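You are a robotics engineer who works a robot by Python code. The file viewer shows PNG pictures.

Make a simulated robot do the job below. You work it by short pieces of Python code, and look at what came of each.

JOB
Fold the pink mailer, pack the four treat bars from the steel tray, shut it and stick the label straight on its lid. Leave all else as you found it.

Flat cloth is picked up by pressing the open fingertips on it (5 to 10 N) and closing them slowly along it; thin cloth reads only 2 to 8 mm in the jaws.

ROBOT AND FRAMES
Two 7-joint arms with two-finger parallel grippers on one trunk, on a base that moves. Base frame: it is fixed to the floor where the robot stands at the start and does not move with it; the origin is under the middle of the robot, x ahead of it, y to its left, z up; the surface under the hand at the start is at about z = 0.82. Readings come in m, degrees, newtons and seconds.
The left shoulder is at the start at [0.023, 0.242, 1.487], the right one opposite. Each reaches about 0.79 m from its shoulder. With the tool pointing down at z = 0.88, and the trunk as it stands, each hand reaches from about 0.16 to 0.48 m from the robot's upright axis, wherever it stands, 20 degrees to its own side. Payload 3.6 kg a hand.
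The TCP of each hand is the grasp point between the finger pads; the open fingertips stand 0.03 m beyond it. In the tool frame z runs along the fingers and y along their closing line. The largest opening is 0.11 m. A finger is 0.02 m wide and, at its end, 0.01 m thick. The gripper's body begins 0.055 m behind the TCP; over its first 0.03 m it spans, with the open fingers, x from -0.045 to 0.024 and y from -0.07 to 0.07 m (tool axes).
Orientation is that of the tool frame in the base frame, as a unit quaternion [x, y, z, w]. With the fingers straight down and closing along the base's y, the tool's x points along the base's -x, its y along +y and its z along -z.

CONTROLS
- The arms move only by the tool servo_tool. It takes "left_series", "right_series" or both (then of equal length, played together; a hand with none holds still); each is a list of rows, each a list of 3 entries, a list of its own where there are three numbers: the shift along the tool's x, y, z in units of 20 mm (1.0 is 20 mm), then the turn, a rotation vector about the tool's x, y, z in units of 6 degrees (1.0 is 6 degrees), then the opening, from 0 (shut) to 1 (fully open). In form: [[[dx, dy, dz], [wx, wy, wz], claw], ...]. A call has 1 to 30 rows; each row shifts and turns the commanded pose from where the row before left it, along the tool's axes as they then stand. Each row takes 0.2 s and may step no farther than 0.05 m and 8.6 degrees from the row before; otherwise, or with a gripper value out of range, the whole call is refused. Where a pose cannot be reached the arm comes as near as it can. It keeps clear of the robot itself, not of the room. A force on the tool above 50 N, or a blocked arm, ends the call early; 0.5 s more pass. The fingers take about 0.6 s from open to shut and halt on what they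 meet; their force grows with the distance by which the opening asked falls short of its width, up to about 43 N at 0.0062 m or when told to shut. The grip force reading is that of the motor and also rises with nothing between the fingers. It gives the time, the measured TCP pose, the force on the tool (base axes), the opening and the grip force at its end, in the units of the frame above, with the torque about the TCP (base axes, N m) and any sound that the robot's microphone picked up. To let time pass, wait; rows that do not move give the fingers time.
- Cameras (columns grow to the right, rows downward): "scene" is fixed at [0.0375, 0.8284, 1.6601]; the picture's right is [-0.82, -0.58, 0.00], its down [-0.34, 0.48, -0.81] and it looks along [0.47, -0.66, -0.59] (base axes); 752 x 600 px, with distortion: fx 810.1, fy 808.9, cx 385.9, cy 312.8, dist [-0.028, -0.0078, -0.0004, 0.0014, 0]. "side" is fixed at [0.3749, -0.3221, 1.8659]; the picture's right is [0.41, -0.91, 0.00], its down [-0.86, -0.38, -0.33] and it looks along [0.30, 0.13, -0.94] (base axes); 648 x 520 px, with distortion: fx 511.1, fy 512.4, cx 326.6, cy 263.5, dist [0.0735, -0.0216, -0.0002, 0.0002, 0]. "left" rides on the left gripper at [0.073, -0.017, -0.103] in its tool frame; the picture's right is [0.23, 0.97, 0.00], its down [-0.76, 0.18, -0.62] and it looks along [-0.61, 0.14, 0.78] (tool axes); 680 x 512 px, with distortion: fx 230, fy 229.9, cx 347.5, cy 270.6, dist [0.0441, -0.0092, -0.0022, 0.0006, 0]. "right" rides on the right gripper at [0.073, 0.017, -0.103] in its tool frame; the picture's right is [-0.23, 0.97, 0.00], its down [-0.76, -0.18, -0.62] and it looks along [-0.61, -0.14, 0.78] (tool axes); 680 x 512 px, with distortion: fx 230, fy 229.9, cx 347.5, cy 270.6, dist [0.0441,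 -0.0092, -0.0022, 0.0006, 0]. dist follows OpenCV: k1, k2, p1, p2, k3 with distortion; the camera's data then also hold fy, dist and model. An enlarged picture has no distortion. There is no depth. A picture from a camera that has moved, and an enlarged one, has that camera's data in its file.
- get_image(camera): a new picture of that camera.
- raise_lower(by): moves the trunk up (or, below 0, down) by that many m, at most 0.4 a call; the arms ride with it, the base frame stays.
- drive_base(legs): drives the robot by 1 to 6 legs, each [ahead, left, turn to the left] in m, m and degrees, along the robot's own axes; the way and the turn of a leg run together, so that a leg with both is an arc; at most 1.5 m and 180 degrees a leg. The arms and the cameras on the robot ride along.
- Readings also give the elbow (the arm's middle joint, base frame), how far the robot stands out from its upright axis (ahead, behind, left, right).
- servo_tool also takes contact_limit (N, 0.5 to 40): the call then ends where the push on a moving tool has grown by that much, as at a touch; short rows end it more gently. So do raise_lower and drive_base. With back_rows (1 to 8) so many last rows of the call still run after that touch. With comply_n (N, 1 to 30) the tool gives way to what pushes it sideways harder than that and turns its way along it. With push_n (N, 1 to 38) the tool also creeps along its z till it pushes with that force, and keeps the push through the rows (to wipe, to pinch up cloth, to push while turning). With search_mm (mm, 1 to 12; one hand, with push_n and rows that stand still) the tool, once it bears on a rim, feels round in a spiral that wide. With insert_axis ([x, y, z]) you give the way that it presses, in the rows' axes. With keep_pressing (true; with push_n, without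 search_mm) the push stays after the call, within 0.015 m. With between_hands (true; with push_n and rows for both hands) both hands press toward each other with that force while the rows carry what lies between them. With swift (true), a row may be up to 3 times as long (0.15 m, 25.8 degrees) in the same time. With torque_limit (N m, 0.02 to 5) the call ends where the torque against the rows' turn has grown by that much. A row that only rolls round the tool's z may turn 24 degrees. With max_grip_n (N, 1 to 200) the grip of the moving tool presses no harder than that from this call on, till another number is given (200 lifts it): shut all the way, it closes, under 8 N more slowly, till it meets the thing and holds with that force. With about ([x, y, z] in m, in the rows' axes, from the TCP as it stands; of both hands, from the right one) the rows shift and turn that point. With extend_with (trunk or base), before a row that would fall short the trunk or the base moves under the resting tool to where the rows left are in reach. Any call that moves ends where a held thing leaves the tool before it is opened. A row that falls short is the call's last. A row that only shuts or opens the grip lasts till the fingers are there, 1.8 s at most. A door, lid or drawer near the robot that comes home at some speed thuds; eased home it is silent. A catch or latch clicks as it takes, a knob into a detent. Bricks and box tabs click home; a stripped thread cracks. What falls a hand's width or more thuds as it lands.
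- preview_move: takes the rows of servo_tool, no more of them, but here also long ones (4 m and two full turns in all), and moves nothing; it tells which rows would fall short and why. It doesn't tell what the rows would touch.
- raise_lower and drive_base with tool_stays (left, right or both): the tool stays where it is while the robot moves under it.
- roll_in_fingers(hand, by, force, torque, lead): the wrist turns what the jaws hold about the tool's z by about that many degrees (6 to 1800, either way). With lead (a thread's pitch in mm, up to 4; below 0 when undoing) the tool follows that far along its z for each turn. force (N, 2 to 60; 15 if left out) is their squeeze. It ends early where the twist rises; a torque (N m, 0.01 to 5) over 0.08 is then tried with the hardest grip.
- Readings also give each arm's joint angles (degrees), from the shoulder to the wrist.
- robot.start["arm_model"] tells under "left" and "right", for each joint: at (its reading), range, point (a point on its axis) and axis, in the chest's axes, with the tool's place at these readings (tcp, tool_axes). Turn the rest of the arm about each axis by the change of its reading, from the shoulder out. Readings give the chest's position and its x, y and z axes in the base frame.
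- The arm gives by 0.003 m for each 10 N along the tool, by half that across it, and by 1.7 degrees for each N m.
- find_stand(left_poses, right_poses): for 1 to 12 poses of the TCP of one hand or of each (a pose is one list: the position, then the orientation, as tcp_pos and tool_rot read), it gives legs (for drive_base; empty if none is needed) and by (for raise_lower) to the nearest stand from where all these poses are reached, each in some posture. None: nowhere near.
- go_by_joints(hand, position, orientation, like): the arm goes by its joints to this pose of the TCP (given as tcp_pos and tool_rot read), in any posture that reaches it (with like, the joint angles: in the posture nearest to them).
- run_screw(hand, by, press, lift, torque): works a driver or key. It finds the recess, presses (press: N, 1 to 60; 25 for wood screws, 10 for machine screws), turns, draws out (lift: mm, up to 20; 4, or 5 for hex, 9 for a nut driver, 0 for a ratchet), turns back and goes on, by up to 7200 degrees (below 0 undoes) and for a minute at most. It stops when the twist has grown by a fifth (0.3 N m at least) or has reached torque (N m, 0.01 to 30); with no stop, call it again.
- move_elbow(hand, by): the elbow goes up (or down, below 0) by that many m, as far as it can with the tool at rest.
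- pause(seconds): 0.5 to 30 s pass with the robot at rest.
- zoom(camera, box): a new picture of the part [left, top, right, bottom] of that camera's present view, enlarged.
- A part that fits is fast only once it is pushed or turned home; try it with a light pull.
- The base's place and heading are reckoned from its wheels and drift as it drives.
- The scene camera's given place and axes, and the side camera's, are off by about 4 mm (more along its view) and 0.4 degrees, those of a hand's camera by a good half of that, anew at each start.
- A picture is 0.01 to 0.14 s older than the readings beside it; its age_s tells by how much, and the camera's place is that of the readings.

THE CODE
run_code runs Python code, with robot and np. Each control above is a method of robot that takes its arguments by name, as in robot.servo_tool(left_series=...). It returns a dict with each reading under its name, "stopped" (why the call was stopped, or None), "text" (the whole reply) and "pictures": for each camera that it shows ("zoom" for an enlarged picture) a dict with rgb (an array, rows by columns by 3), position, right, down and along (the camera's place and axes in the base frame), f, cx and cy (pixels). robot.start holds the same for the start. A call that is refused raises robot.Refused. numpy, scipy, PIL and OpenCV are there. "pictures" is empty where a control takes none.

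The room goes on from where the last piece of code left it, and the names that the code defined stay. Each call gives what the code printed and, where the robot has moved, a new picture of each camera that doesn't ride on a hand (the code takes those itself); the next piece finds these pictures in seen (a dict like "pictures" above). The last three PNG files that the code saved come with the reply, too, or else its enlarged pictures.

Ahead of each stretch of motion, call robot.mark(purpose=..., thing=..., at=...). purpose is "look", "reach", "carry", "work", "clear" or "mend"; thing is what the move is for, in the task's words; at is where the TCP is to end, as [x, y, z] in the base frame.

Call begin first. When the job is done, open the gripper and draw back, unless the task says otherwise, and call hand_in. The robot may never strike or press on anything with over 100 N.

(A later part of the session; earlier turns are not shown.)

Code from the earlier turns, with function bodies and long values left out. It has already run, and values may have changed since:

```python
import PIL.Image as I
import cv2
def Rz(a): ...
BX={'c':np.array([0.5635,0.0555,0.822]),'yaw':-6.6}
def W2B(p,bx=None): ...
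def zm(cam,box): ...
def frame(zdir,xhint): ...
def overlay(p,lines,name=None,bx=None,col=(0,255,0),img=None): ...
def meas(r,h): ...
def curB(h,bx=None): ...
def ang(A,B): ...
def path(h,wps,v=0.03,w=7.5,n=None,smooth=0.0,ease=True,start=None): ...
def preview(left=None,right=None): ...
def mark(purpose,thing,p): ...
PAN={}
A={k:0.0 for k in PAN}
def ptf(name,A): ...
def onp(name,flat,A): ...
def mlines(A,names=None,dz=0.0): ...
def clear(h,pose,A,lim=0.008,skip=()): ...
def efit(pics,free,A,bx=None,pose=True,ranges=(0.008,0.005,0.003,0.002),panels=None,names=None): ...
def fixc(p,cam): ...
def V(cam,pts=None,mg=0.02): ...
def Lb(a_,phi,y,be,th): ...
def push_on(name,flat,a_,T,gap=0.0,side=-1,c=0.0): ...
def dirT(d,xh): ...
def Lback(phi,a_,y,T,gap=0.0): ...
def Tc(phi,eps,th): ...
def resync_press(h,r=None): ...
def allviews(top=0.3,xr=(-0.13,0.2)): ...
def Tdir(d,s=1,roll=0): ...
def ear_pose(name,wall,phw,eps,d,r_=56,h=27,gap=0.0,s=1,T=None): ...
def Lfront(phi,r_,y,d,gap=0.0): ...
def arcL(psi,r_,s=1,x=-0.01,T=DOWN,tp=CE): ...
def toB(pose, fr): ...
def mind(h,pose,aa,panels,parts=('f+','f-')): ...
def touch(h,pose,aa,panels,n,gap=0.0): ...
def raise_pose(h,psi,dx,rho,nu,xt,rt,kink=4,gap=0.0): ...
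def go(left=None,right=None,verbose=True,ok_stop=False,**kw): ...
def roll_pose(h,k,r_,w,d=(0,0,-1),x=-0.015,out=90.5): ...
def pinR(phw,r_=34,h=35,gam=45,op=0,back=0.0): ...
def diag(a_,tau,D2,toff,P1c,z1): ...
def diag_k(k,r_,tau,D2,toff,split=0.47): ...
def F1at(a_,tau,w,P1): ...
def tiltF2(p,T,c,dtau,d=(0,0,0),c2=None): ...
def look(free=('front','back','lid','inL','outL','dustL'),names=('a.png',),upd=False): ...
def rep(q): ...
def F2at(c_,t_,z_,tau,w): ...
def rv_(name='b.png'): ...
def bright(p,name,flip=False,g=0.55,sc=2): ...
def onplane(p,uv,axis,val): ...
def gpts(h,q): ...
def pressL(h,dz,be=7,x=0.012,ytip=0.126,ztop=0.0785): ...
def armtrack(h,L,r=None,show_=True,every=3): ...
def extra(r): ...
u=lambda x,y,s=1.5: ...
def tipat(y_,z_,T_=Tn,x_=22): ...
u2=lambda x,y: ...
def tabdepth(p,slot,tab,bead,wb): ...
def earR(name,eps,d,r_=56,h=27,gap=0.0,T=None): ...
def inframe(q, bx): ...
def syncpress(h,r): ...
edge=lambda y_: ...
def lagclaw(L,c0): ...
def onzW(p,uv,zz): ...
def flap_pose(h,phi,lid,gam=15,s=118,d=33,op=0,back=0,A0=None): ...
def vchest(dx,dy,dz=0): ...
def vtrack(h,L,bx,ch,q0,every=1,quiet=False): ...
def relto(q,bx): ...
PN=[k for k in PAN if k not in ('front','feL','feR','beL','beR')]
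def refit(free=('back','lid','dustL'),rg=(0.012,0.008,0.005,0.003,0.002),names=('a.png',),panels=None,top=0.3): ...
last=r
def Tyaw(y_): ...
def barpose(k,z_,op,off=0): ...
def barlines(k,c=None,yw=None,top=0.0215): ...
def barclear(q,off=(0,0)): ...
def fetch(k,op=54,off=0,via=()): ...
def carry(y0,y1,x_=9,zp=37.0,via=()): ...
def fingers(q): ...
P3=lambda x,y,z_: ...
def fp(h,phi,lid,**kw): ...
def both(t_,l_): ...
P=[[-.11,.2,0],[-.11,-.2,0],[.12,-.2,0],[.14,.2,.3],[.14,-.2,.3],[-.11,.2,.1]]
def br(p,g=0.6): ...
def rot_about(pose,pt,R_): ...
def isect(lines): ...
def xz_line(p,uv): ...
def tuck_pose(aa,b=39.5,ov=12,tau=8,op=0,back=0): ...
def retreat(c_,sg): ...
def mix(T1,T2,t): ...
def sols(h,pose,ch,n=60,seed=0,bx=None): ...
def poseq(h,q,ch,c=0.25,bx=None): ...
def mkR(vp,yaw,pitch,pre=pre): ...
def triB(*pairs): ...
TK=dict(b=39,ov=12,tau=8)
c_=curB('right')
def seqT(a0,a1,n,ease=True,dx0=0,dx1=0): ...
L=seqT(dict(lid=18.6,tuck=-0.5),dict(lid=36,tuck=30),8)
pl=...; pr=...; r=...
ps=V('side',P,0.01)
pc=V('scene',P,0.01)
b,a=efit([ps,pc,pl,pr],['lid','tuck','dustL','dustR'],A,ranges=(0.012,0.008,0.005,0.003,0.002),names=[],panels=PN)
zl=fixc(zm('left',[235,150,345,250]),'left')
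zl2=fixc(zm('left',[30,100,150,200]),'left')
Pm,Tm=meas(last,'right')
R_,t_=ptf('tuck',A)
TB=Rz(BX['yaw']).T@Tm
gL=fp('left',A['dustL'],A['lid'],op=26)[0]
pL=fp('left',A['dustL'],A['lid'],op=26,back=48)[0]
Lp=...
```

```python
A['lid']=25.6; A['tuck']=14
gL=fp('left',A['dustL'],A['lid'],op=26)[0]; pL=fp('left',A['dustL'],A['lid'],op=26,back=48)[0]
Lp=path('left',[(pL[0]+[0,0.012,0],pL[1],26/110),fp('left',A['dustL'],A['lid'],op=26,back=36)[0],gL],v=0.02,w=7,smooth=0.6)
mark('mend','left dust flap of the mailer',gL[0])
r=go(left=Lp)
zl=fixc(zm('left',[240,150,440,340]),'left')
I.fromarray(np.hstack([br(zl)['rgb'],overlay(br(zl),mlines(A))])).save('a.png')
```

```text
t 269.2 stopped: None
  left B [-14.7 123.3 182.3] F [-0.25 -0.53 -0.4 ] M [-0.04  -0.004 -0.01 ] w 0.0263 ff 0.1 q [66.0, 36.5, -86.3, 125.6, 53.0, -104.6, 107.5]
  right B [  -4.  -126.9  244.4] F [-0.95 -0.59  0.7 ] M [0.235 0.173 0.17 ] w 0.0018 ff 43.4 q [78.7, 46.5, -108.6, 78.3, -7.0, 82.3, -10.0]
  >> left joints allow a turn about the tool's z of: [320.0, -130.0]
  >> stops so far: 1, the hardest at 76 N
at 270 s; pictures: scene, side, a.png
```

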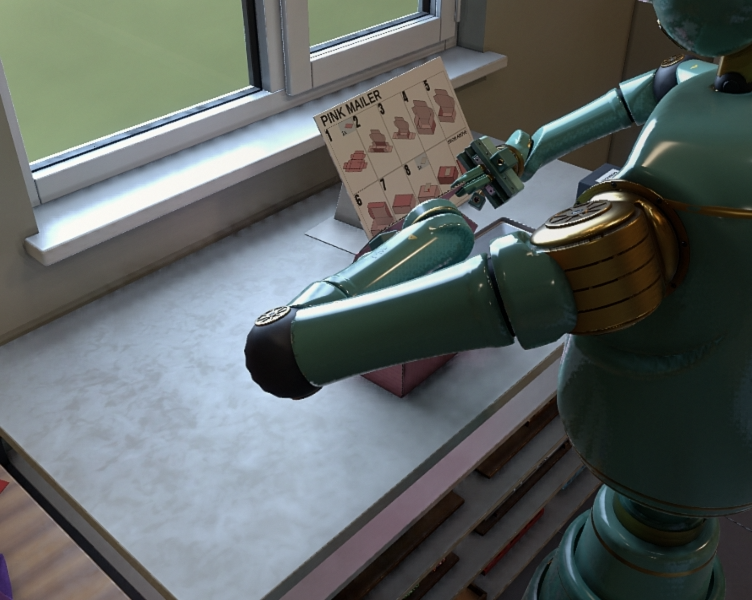

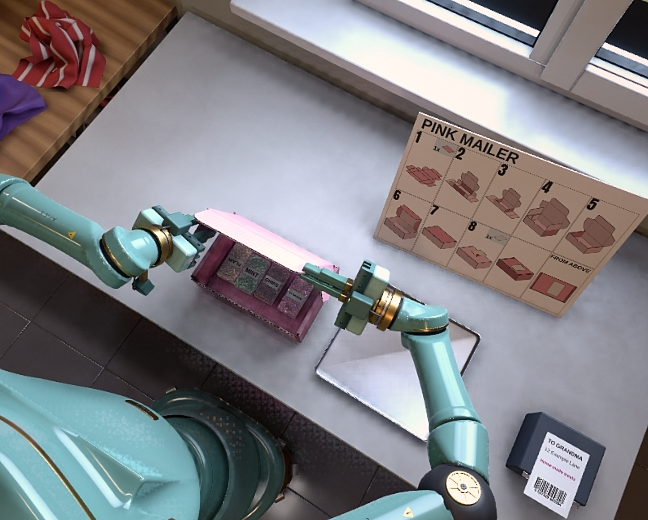

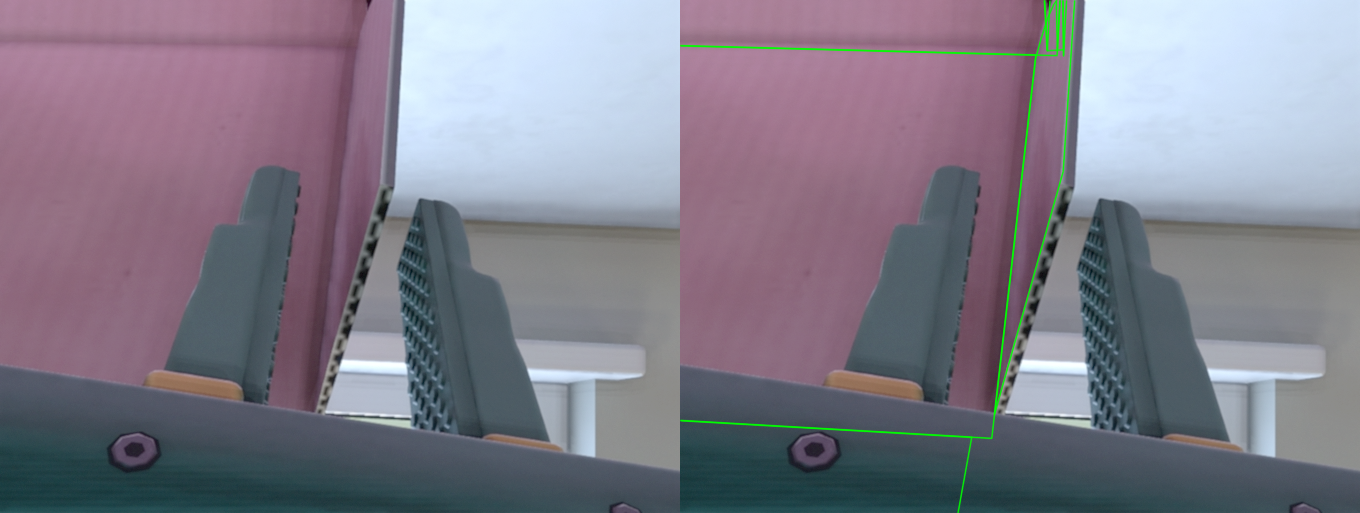

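```python
c_=curB('left')
r=go(left=[(c_[0]+c_[1][:,1]*0*0.001+[0,0.001,0],c_[1],0.0)],max_grip_n=200)
assert r['left_gripper_width']>0.001
Tp=frame([0.12,1,-0.2],[0.68,0,-0.73])
FP=(152.5+116,-(112.5+42))
def rpush(aa,gap=0.0): return push_on('dustR',FP,aa,Tp,gap=gap,side=-1)
cr=curB('right'); p1=rpush(A,0.004)
Rp=[(cr[0],cr[1],20/110)]+path('right',[(cr[0]-cr[1][:,2]*0.028,cr[1],20/110),(np.array([-0.008,-0.19,0.215]),mix(cr[1],Tp,0.6),6/110),(p1[0]-Tp[:,2]*0.02,Tp,0),p1],v=0.022,w=7,smooth=0.7,start=(cr[0],cr[1],20/110))
for q in Rp: print((q[0]*1000).round(0),round(q[2]*110),clear('right',q,dict(A,tuck=6),0.015), round(gpts('right',q)[:,2].min()*1000))
t=preview(right=Rp)['text']
mark('mend','right dust flap of the mailer',p1[0])
if 'every row' in t:
    r=go(right=Rp)
    A['tuck']=3
    pl=V('left'); pr=V('right'); ps=V('side',P,0.01); pc=V('scene',P,0.01)
    b,a=efit([ps,pc,pl,pr],['lid','tuck','dustR'],A,ranges=(0.008,0.005,0.003,0.002),names=[],panels=PN)
    overlay(br(pr),mlines(a),'a.png',bx=b); overlay(br(ps),mlines(a),'b.png',bx=b)
```

```text
t 270.3 stopped: None
  left B [-14.1 122.3 181.2] F [-0.15  0.49 -0.3 ] M [-0.159 -0.015 -0.07 ] w 0.0019 ff 43.3 q [65.9, 36.8, -86.4, 125.9, 52.5, -104.1, 107.3]
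  right B [  -4.4 -127.5  244.2] F [-0.24  0.38  0.1 ] M [0.064 0.177 0.05 ] w 0.0018 ff 43.0 q [78.7, 46.6, -108.7, 78.4, -7.1, 82.4, -10.1]
  >> left joints allow a turn about the tool's z of: [320.0, -130.0]
  >> stops so far: 1, the hardest at 76 N
[  -4. -127.  244.] 20 {'f+/tuck': np.float64(11.2), 'f-/tuck': np.float64(2.7)} 126
[  -4. -137.  243.] 20 {'f+/tuck': np.float64(11.2), 'f-/tuck': np.float64(3.4)} 125
[  -3. -154.  239.] 20 {} 124
[  -5. -170.  230.] 14 {} 123
[  -7. -184.  218.] 8 {} 121
[  -6. -190.  202.] 4 {} 112
[  -4. -188.  184.] 1 {} 101
[  -2. -179.  173.] 0 {'f+/dustR': np.float64(12.4)} 93
[  -0. -170.  171.] 0 {'f+/dustR': np.float64(4.0), 'f-/dustR': np.float64(7.4)} 92
every row is in reach
t 272.8 stopped: None
  left B [-14.2 122.4 181.5] F [-1.12  1.2   1.4 ] M [-0.181  0.103 -0.07 ] w 0.0019 ff 43.1 q [65.9, 36.8, -86.3, 125.8, 52.8, -104.2, 107.3]
  right B [   0.1 -169.2  170.2] F [-0.47 -0.35 -0.4 ] M [-0.04  -0.004 -0.01 ] w 0.0001 ff 33.3 q [78.2, 53.4, -112.1, 82.7, -7.6, 60.5, -8.2]
  >> right joints allow a turn about the tool's z of: [200.0, -190.0]
  >> stops so far: 1, the hardest at 76 N
shift [ 0.8 -0.1] dyaw 0.7 {'lid': 25.8, 'tuck': 2.8, 'dustR': 58.7} n 224 med 0.34
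at 273 s; pictures: scene, side, a.png, b.png
```

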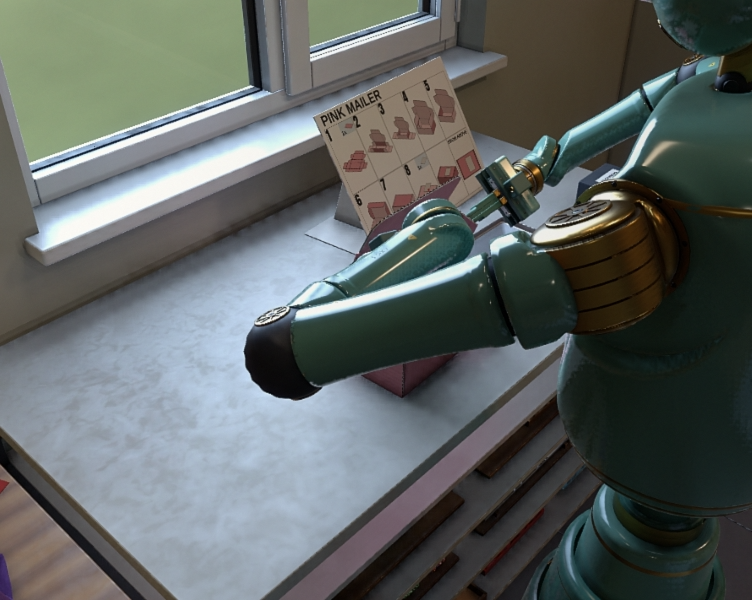

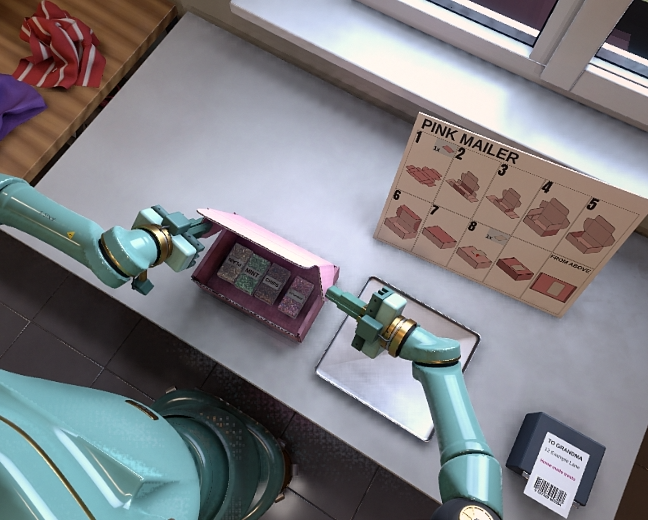

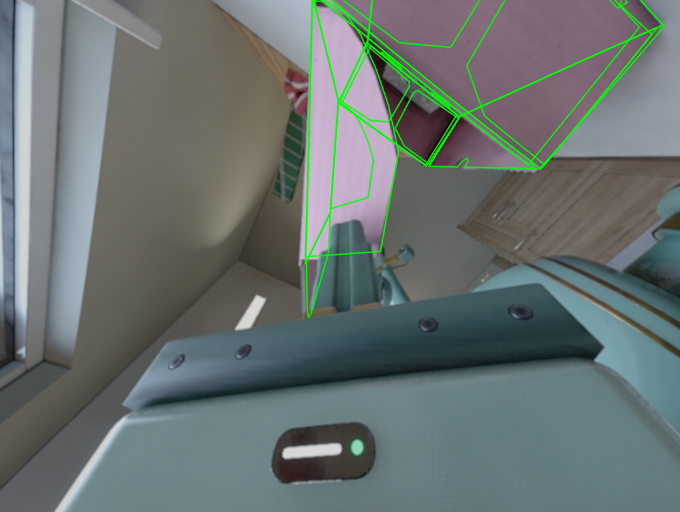

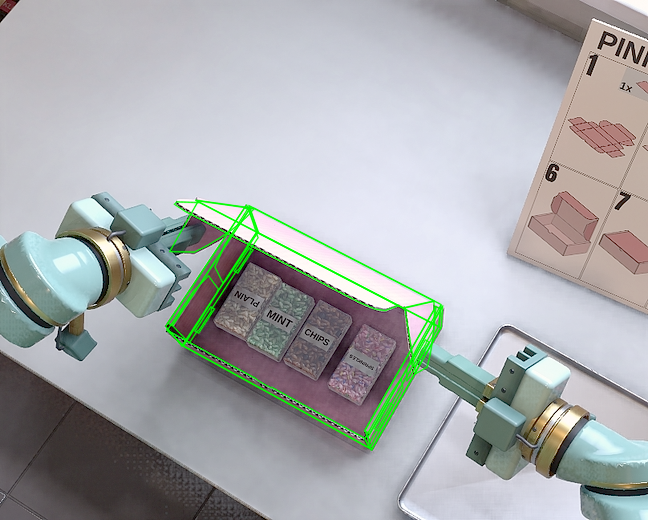

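```python
BX.update(b); A.update(a); A['dustL']=75.3
def rel(pose,name,aa):
    R_,t_=ptf(name,aa); return (R_.T@(pose[0]-t_),R_.T@pose[1],pose[2])
def unrel(rp,name,aa):
    R_,t_=ptf(name,aa); return (R_@rp[0]+t_,R_@rp[1],rp[2])
RL=rel(curB('left'),'dustL',A); print((RL[0]+RL[1][:,2]*.03)*1000)
st=[(24.5,76,60),(22.5,78,64),(21.5,82,70),(21.5,86,77),(21.5,90,84),(21.5,93.5,91),(22,95,95)]
AA=[dict(A,lid=l_,dustL=x,dustR=y) for l_,x,y in st]
L1=[unrel(RL,'dustL',aa) for aa in AA]; R1=[rpush(aa) for aa in AA]
print((curB('right')[0]*1000).round(1),[(q[0]*1000).round(0) for q in R1])
t=preview(left=L1,right=R1)['text']
mark('work','dust flaps of the mailer',R1[-1][0])
if 'every row' in t:
    r=go(left=L1,right=R1); A.update(AA[-1])
    pl=V('left'); pr=V('right'); ps=V('side',P,0.01); pc=V('scene',P,0.01)
    b,a=efit([ps,pc,pl,pr],['lid','dustR','dustL'],A,ranges=(0.008,0.005,0.003,0.002),names=[],panels=PN)
    overlay(br(pr),mlines(a),'a.png',bx=b); overlay(br(ps),mlines(a),'b.png',bx=b); overlay(br(pl),mlines(a),'c.png',bx=b)
```

```text
[263.351 145.811  -0.898]
[  -3.3 -169.6  170.9] [array([   3., -171.,  173.]), array([   4., -168.,  175.]), array([   3., -163.,  175.]), array([   1., -157.,  174.]), array([  -1., -151.,  174.]), array([  -2., -145.,  173.]), array([  -3., -143.,  173.])]
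every row is in reach
t 274.4 stopped: None
  left B [ -7.6 110.6 188.2] F [ 0.08  2.72 -0.1 ] M [0.046 0.054 0.02 ] w 0.0019 ff 43.2 q [65.7, 29.2, -82.6, 120.6, 64.5, -119.5, 131.7]
  right B [  -1.2 -142.4  173. ] F [ 0.72 -1.45 -0.1 ] M [ 0.003 -0.04   0.01 ] w 0.0001 ff 33.6 q [78.1, 51.2, -111.2, 84.4, -6.7, 56.6, -6.4]
  >> left joints allow a turn about the tool's z of: [330.0, -100.0]
  >> right joints allow a turn about the tool's z of: [200.0, -190.0]
  >> stops so far: 1, the hardest at 76 N
shift [0.3 0.8] dyaw -0.24 {'lid': 22.2, 'dustR': 89.3, 'dustL': 95.5} n 171 med 0.26
at 274 s; pictures: scene, side, a.png, b.png, c.png
```

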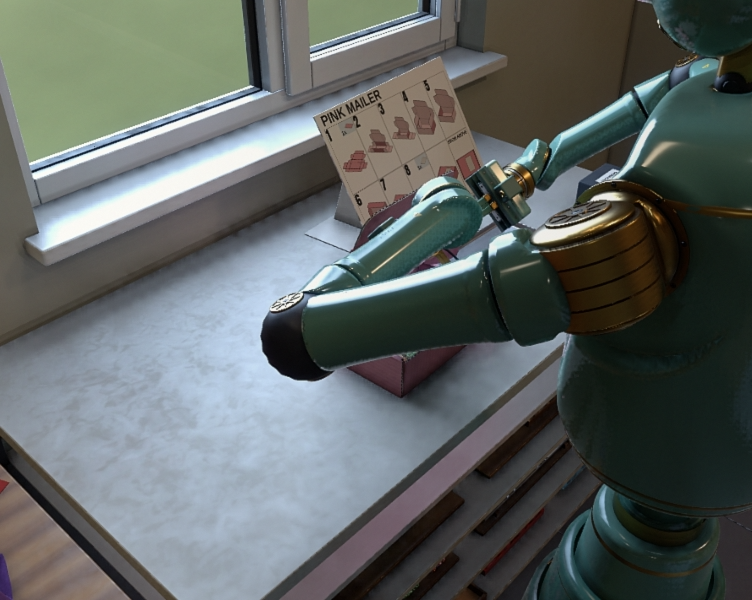

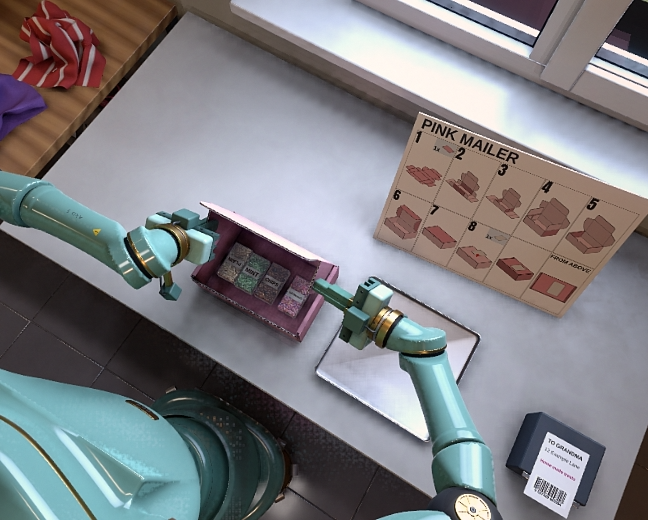

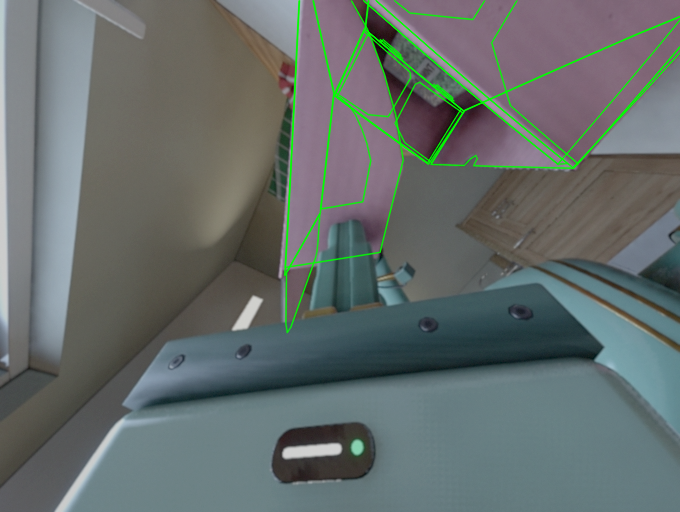

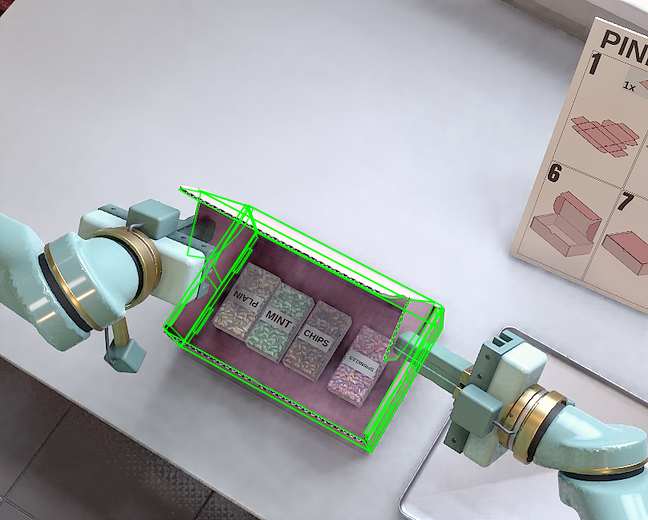

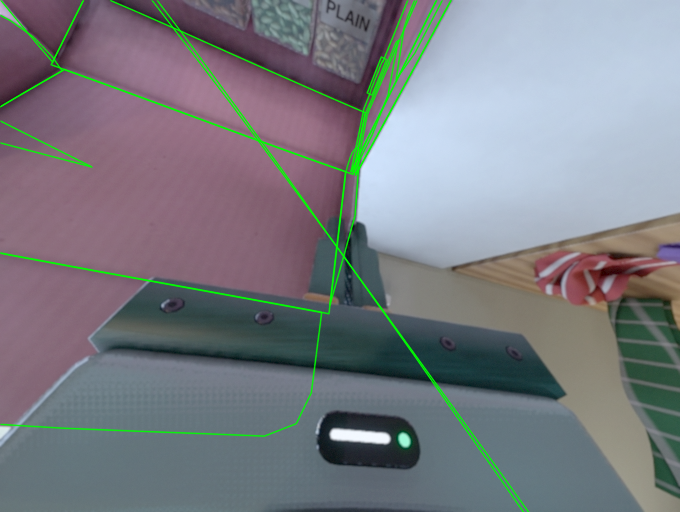

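```python
BX.update(b); A.update(lid=22.2,dustL=95,dustR=94)
RL=rel(curB('left'),'dustL',A)
st=[22.2,24,28,33,38,42.5,45.5]
AA=[dict(A,lid=l_) for l_ in st]
L1=[unrel(RL,'dustL',aa) for aa in AA]; R1=[rpush(aa,-0.0035) for aa in AA]
print((curB('right')[0]*1000).round(1),[(q[0]*1000).round(1) for q in R1],round(gpts('right',R1[-1])[:,2].min()*1000),clear('right',R1[-1],AA[-1],0.03),clear('left',L1[-1],AA[-1],0.02))
t=preview(left=L1,right=R1)['text']
mark('work','lid of the mailer',L1[-1][0])
if 'every row' in t and gpts('right',R1[-1])[:,2].min()>0.038:
    r=go(left=L1,right=R1); A.update(AA[-1])
    pl=V('left'); pr=V('right'); ps=V('side',P,0.01); pc=V('scene',P,0.01)
    b,a=efit([ps,pc,pl,pr],['lid','tuck'],A,ranges=(0.008,0.005,0.003,0.002),names=[],panels=PN)
    I.fromarray(np.hstack([br(pr)['rgb'],overlay(br(pr),mlines(a),bx=b)])).save('a.png'); I.fromarray(np.hstack([ps['rgb'],overlay(br(ps),mlines(a),bx=b)])).save('b.png'); overlay(br(pl),mlines(a),'c.png',bx=b)
```

```text
[  -2.3 -143.5  172.5] [array([  -2.7, -139.9,  172.4]), array([  -5.6, -139.9,  169.8]), array([ -11.7, -139.9,  163.7]), array([ -18.8, -140. ,  155.6]), array([ -25.1, -140.1,  146.9]), array([ -30.1, -140.1,  138.6]), array([ -33.1, -140.2,  132.9])] 54 {'f+/dustR': np.float64(0.0), 'f-/lid': np.float64(28.5), 'f-/dustR': np.float64(0.0)} {'f+/dustL': np.float64(0.0), 'f-/dustL': np.float64(0.0), 'body/tuck': np.float64(14.0)}
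every row is in reach
t 276.5 stopped: None
  left B [-45.9 109.2 143.7] F [2.14 3.1  3.  ] M [ 0.141 -0.118  0.19 ] w 0.0019 ff 43.1 q [55.1, 28.2, -98.7, 122.1, 25.7, -123.7, 145.1]
  right B [ -32.2 -139.5  131.4] F [-0.47 -1.55 -0.5 ] M [0.03  0.003 0.03 ] w 0.0001 ff 32.9 q [71.2, 51.8, -109.9, 85.7, -5.8, 54.9, -12.2]
  >> left joints allow a turn about the tool's z of: [360.0, -110.0]
  >> right joints allow a turn about the tool's z of: [210.0, -190.0]
  >> stops so far: 1, the hardest at 76 N
shift [ 2.5 -0.7] dyaw 0.94 {'lid': 46.1, 'tuck': 0.1} n 149 med 0.38
at 276 s; pictures: scene, side, a.png, b.png, c.png
```

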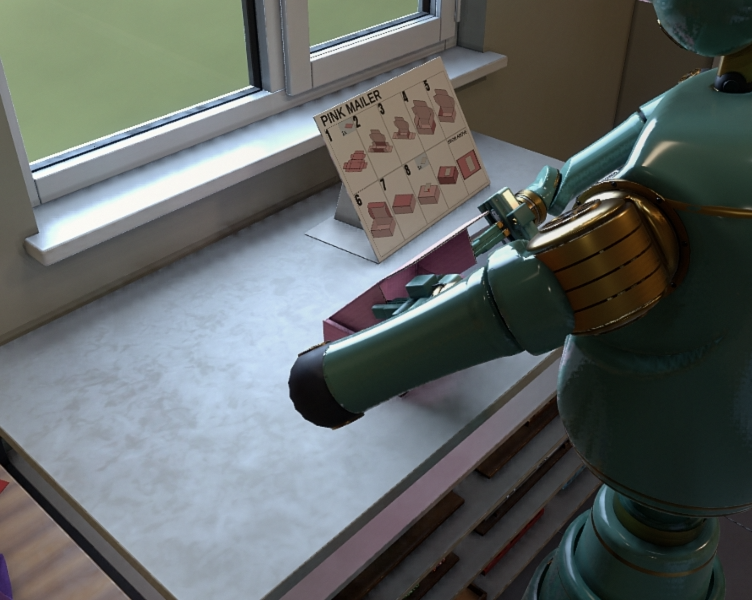

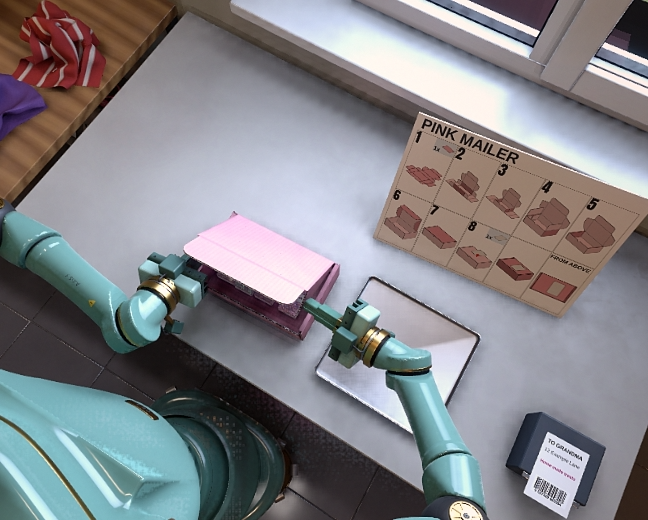

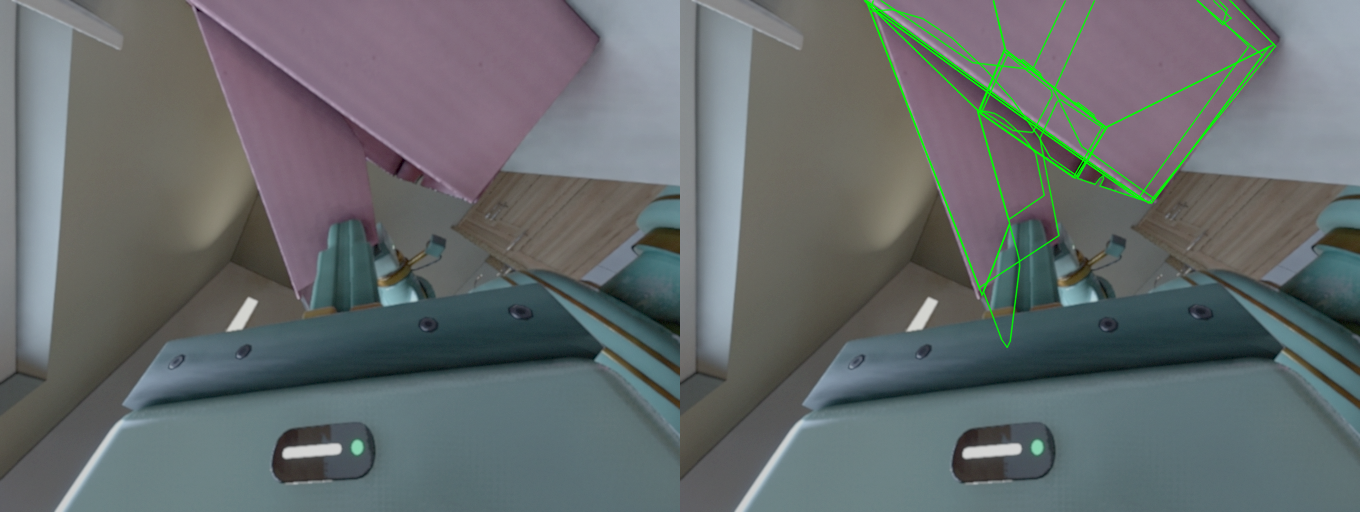

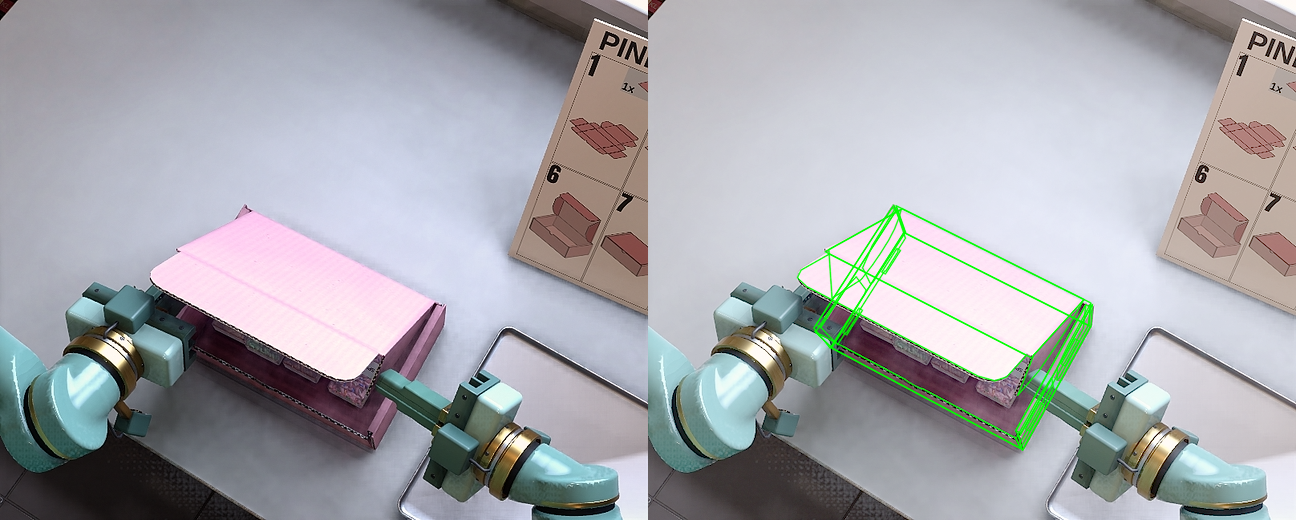

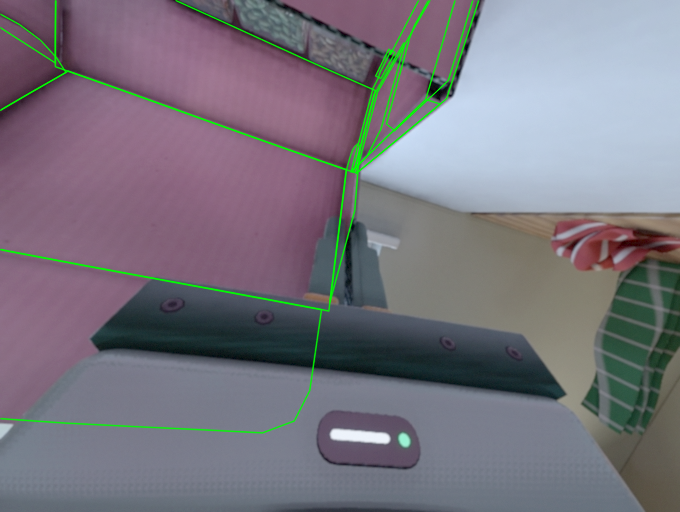

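```python
BX.update(b); A.update(lid=45.8,tuck=1.0)
RL=rel(curB('left'),'dustL',A)
cr=curB('right'); pre=tuck_pose(A,op=24,back=28,**TK)
Rp=path('right',[(cr[0]+[0,-0.014,0.002],cr[1],0),(np.array([-0.043,-0.16,0.175]),mix(cr[1],pre[1],0.6),14/110),pre],v=0.02,w=7,smooth=0.6)
L1=[unrel(RL,'dustL',dict(A,dustL=x)) for x in (93,90.5,89)]
A.update(dustL=89,dustR=88)
for q in Rp: print((q[0]*1000).round(0),round(q[2]*110),clear('right',q,A,0.015))
t=preview(left=L1,right=Rp)['text']
mark('reach','tuck flap of the lid',tuck_pose(A,**TK)[0])
if 'every row' in t:
    r=go(left=L1,right=Rp)
    pl=V('left'); pr=V('right'); ps=V('side',P,0.01); pc=V('scene',P,0.01)
    b,a=efit([ps,pc,pl,pr],['lid','tuck'],A,ranges=(0.008,0.005,0.003,0.002),names=[],panels=PN)
    zr=fixc(zm('right',[270,70,450,290]),'right')
    pts=[onp('tuck',(306,-107),A),onp('tuck',(373,-88),A),onp('dustR',(277,-176),A),onp('tuck',(345,-140),A)]
    s4=V('side',pts,0.01); s5=V('scene',pts,0.01)
    I.fromarray(np.hstack([br(zr,.7)['rgb'],overlay(br(zr,.7),mlines(a),bx=b)])).save('a.png')
    I.fromarray(np.hstack([s4['rgb'],overlay(br(s4,.7),mlines(a),bx=b)])).save('b.png')
    I.fromarray(np.hstack([br(s5,.7)['rgb'],overlay(br(s5,.7),mlines(a),bx=b)])).save('c.png')
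```

```text
[ -38. -147.  135.] 0 {'f+/dustR': np.float64(0.2), 'f-/dustR': np.float64(0.2)}
[ -39. -155.  147.] 4 {'f+/dustR': np.float64(9.8), 'f-/dustR': np.float64(9.0)}
[ -42. -158.  164.] 10 {'f+/dustR': np.float64(14.1), 'f-/dustR': np.float64(13.8)}
[ -45. -158.  181.] 16 {}
[ -48. -155.  198.] 21 {}
[ -50. -153.  207.] 24 {}
every row is in reach
t 278.3 stopped: None
  left B [-46.2 113.9 144.1] F [-0.21  1.49  3.8 ] M [ 0.016 -0.229  0.04 ] w 0.0019 ff 42.7 q [58.3, 30.0, -102.5, 123.2, 24.4, -119.8, 140.3]
  right B [ -49.8 -152.3  205.7] F [-0.45  0.67 -0.5 ] M [ 0.043 -0.047  0.02 ] w 0.0235 ff 0.0 q [72.4, 50.4, -106.9, 79.2, -14.3, 86.6, -21.4]
  >> left joints allow a turn about the tool's z of: [360.0, -120.0]
  >> right joints allow a turn about the tool's z of: [210.0, -170.0]
  >> stops so far: 1, the hardest at 76 N
shift [-1.9 -1.4] dyaw -0.55 {'lid': 45.0, 'tuck': 3.2} n 151 med 0.48
at 278 s; pictures: scene, side, a.png, b.png, c.png
```

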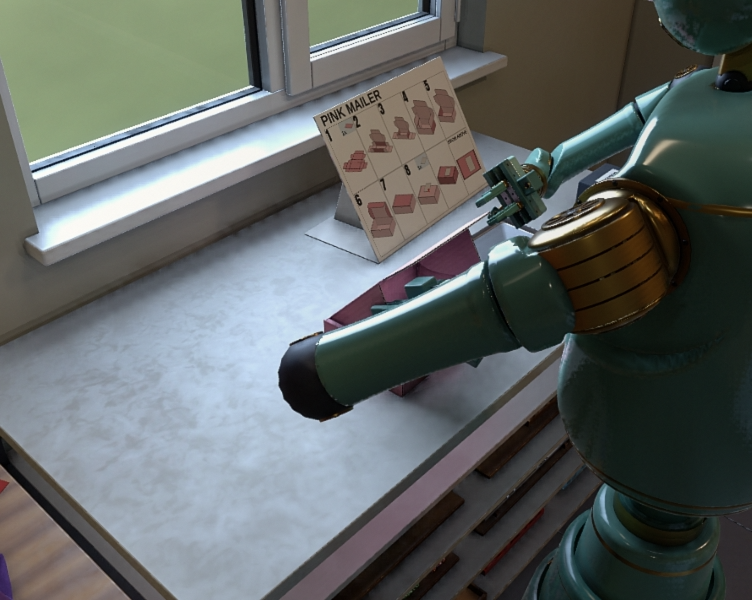

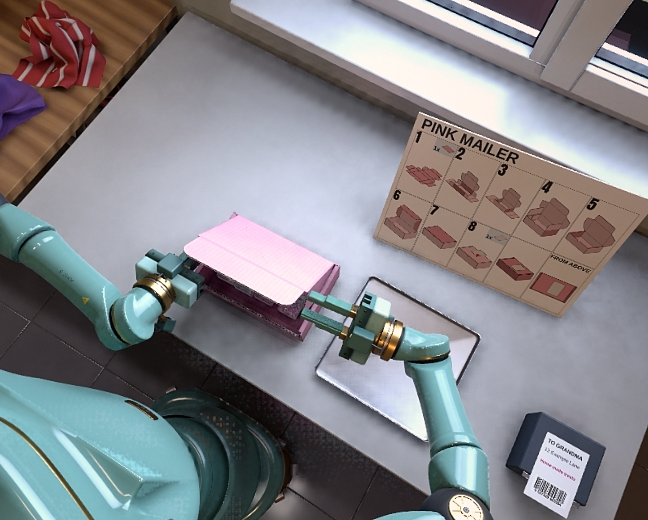

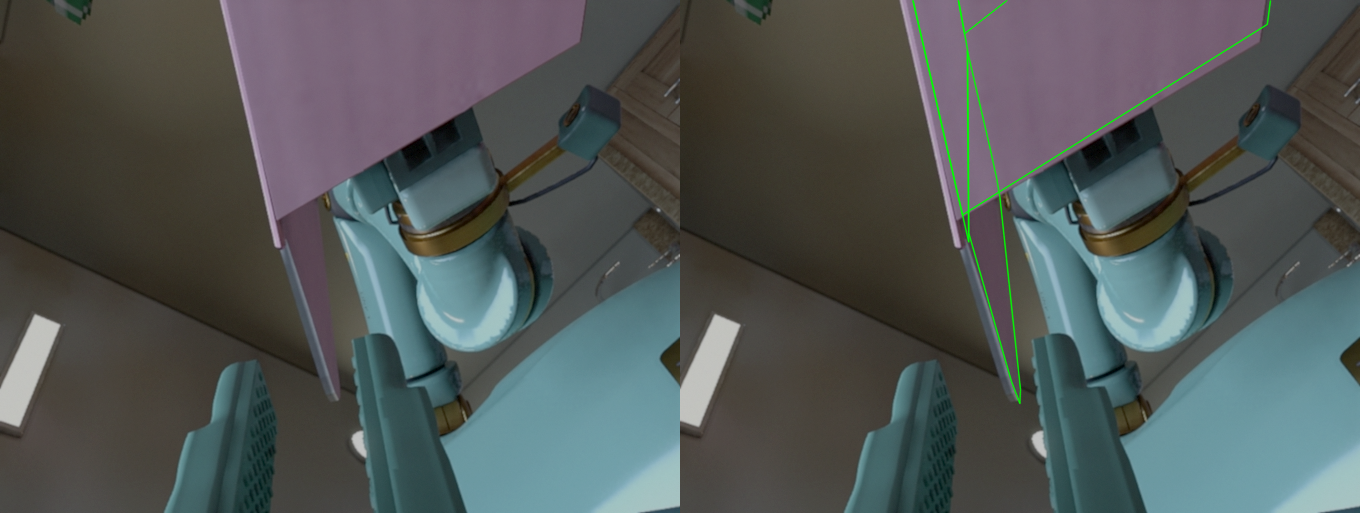

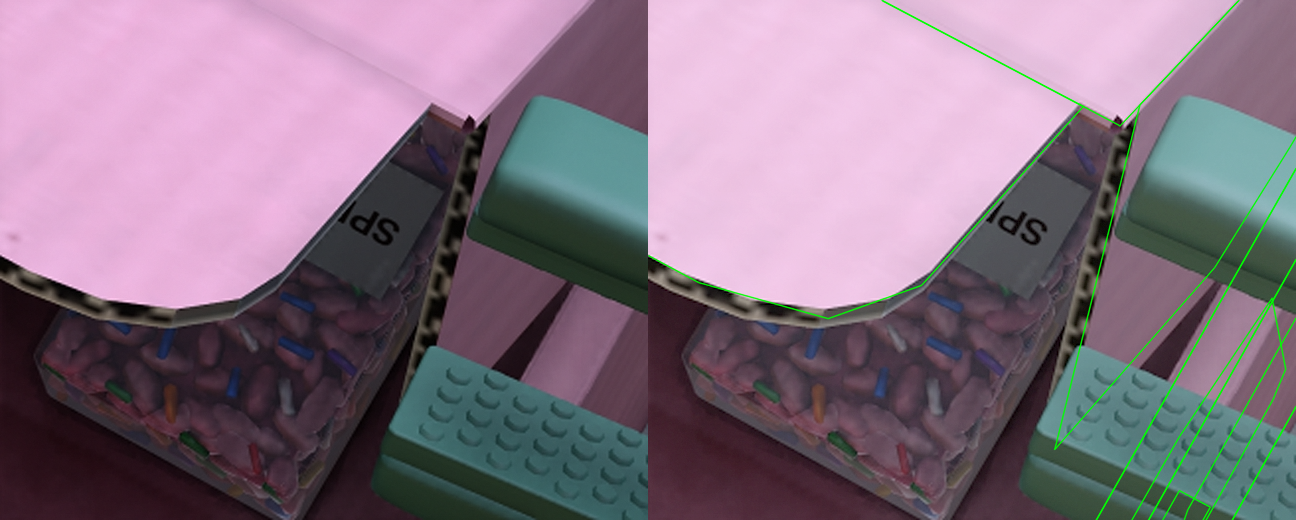

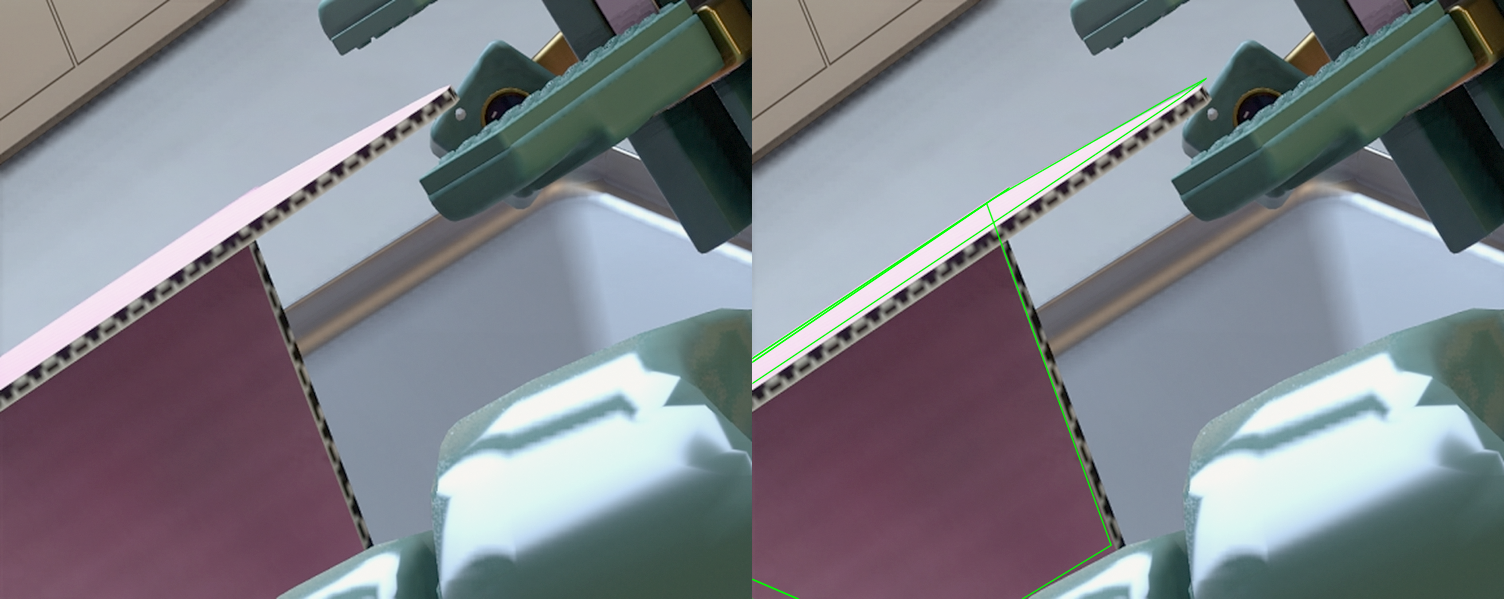

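```python
BX.update(b); A.update(a)
K_,e=triB((zr,(279,246)),(s4,(469,122))); Km=onp('lid',(306.5,-112.5),A)*1000; print(K_,e,Km.round(1))
print(triB((zr,(581,41)),(s5,(372,547))),(onp('dustR',(277,-176),A)*1000).round(1))
dK=(K_-Km)/1000; dK[1]=0
A['tuck']=2.8
g0=tuck_pose(A,op=24,**TK); g0=(g0[0]+dK*0.7,g0[1],g0[2])
assert np.abs(dK).max()<0.003
Rp=path('right',[g0],v=0.012,w=7)
r=go(right=Rp+[g0,(g0[0],g0[1],0.0)])
zr=fixc(zm('right',[270,100,430,280]),'right')
s4=V('side',pts,0.01)
I.fromarray(np.hstack([br(zr,.7)['rgb'],overlay(br(zr,.7),mlines(A))])).save('a.png')
I.fromarray(np.hstack([s4['rgb'],overlay(br(s4,.7),mlines(A))])).save('b.png')
```

```text
[ -24.5 -112.3  186.5] [0.8 0.8] [ -25.  -112.5  184.4]
(array([ -53.6, -112.9,  121.1]), array([0.9, 0.9])) [ -50.6 -114.7  119.3]
t 279.8 stopped: None
  left B [-45.4 114.6 144.2] F [-0.42  1.47  3.4 ] M [ 0.064 -0.175  0.04 ] w 0.0019 ff 42.7 q [58.3, 30.0, -102.4, 123.2, 24.5, -119.9, 140.2]
  right B [ -52.4 -124.1  211.7] F [0.6  0.05 0.4 ] M [0.043 0.084 0.02 ] w 0.0016 ff 42.5 q [73.9, 49.7, -108.4, 84.0, -10.0, 79.7, -21.6]
  >> right joints allow a turn about the tool's z of: [210.0, -180.0]
  >> stops so far: 1, the hardest at 76 N
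at 280 s; pictures: scene, side, a.png, b.png
```

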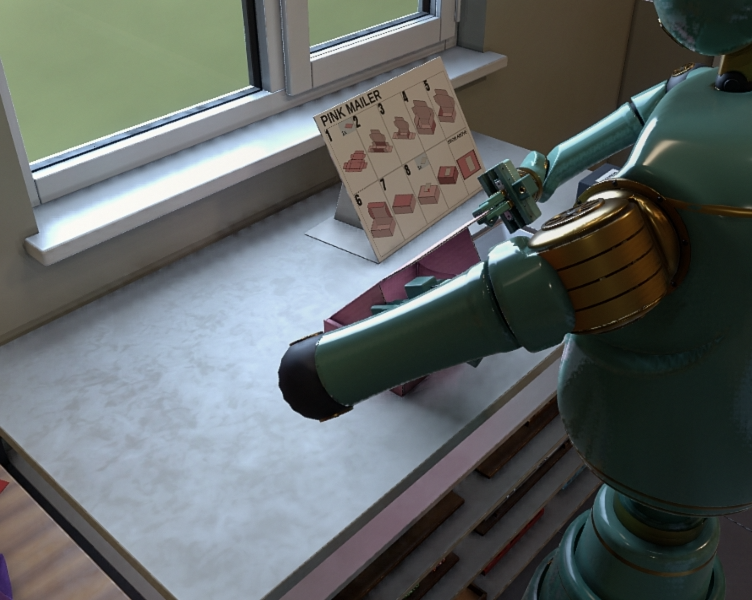

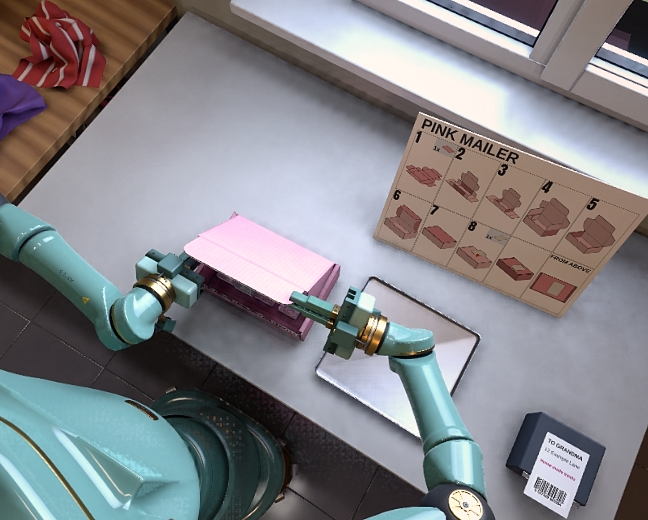

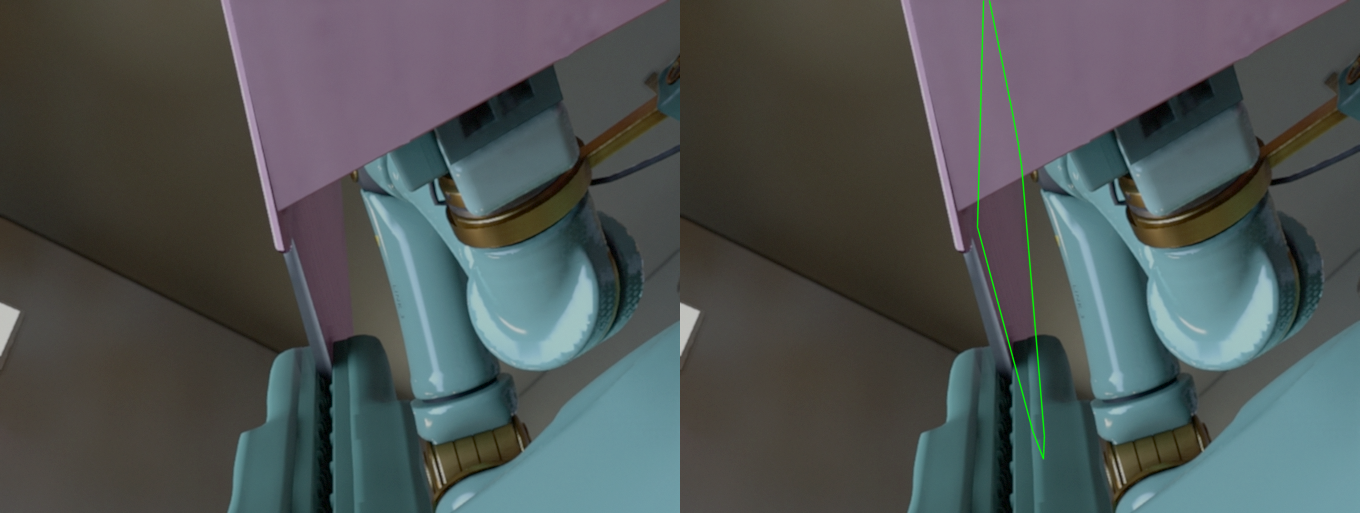

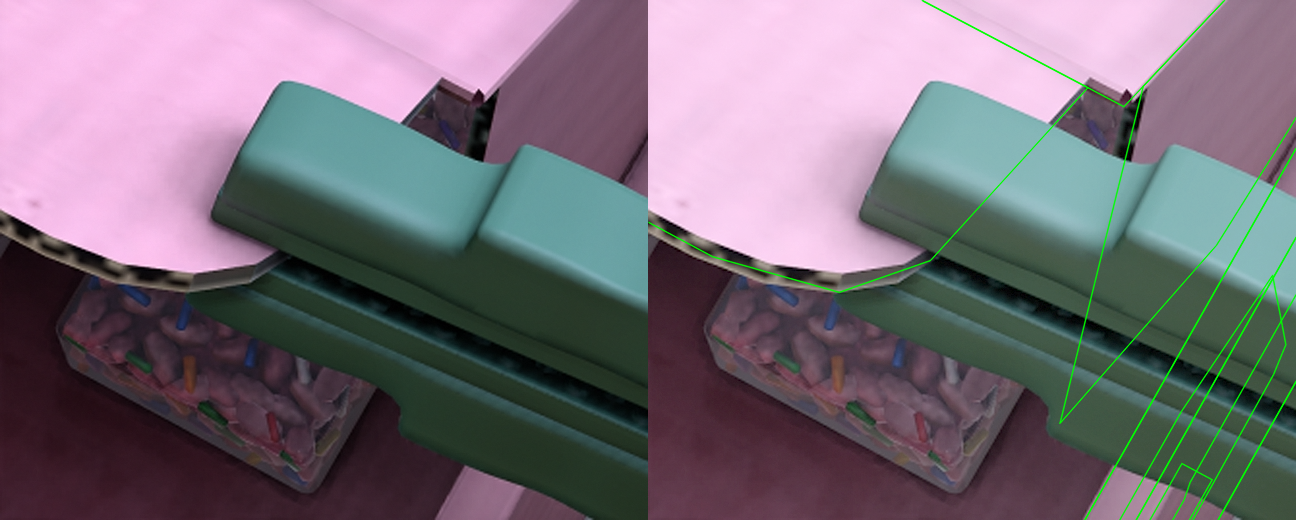

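```python
K_,e=triB((zr,(282,250)),(s4,(478,97))); print(K_,e,(onp('lid',(306.5,-112.5),A)*1000).round(1))
cr=curB('right'); Pm,Tm=meas(last,'right'); pm=W2B(Pm); TB=Rz(BX['yaw']).T@Tm
print('K in tool',((K_/1000-pm)@TB*1000).round(1),'cmd-meas',((cr[0]-pm)*1000).round(1),ang(cr[1],TB))
print('nominal K in tool',((onp('lid',(306.5,-112.5),A)-tuck_pose(A,**TK)[0])@tuck_pose(A,**TK)[1]*1000).round(1))
# front wall top edge and hinge, from the left hand camera and the side camera
pl=V('left'); zl=fixc(zm('left',[300,0,520,166]),'left'); zl2=fixc(zm('left',[20,10,420,210]),'left')
ps=V('side',[[-.1,.13,.07],[-.1,-.13,.07],[0,.13,.2],[0,-.13,.2],[.09,-.13,.07],[.09,.13,.07]],0.005)
fl=[onp('front',np.vstack([PAN['front']['pts'][:,:2],PAN['front']['pts'][:1,:2]])*1000,A)]
I.fromarray(np.hstack([br(zl)['rgb'],br(zl2)['rgb']])).save('a.png')
I.fromarray(np.hstack([ps['rgb'],overlay(br(ps),mlines(A))])).resize((1944,780)).save('b.png')
```

```text
[ -24.1 -112.6  187. ] [0.3 0.3] [ -25.  -112.5  184.4]
K in tool [38.8 -1.1  6.2] cmd-meas [ 0.6 -1.1  0. ] 0.7523519042542086
nominal K in tool [38.9 -0.   7.4]
at 280 s; pictures: a.png, b.png
```

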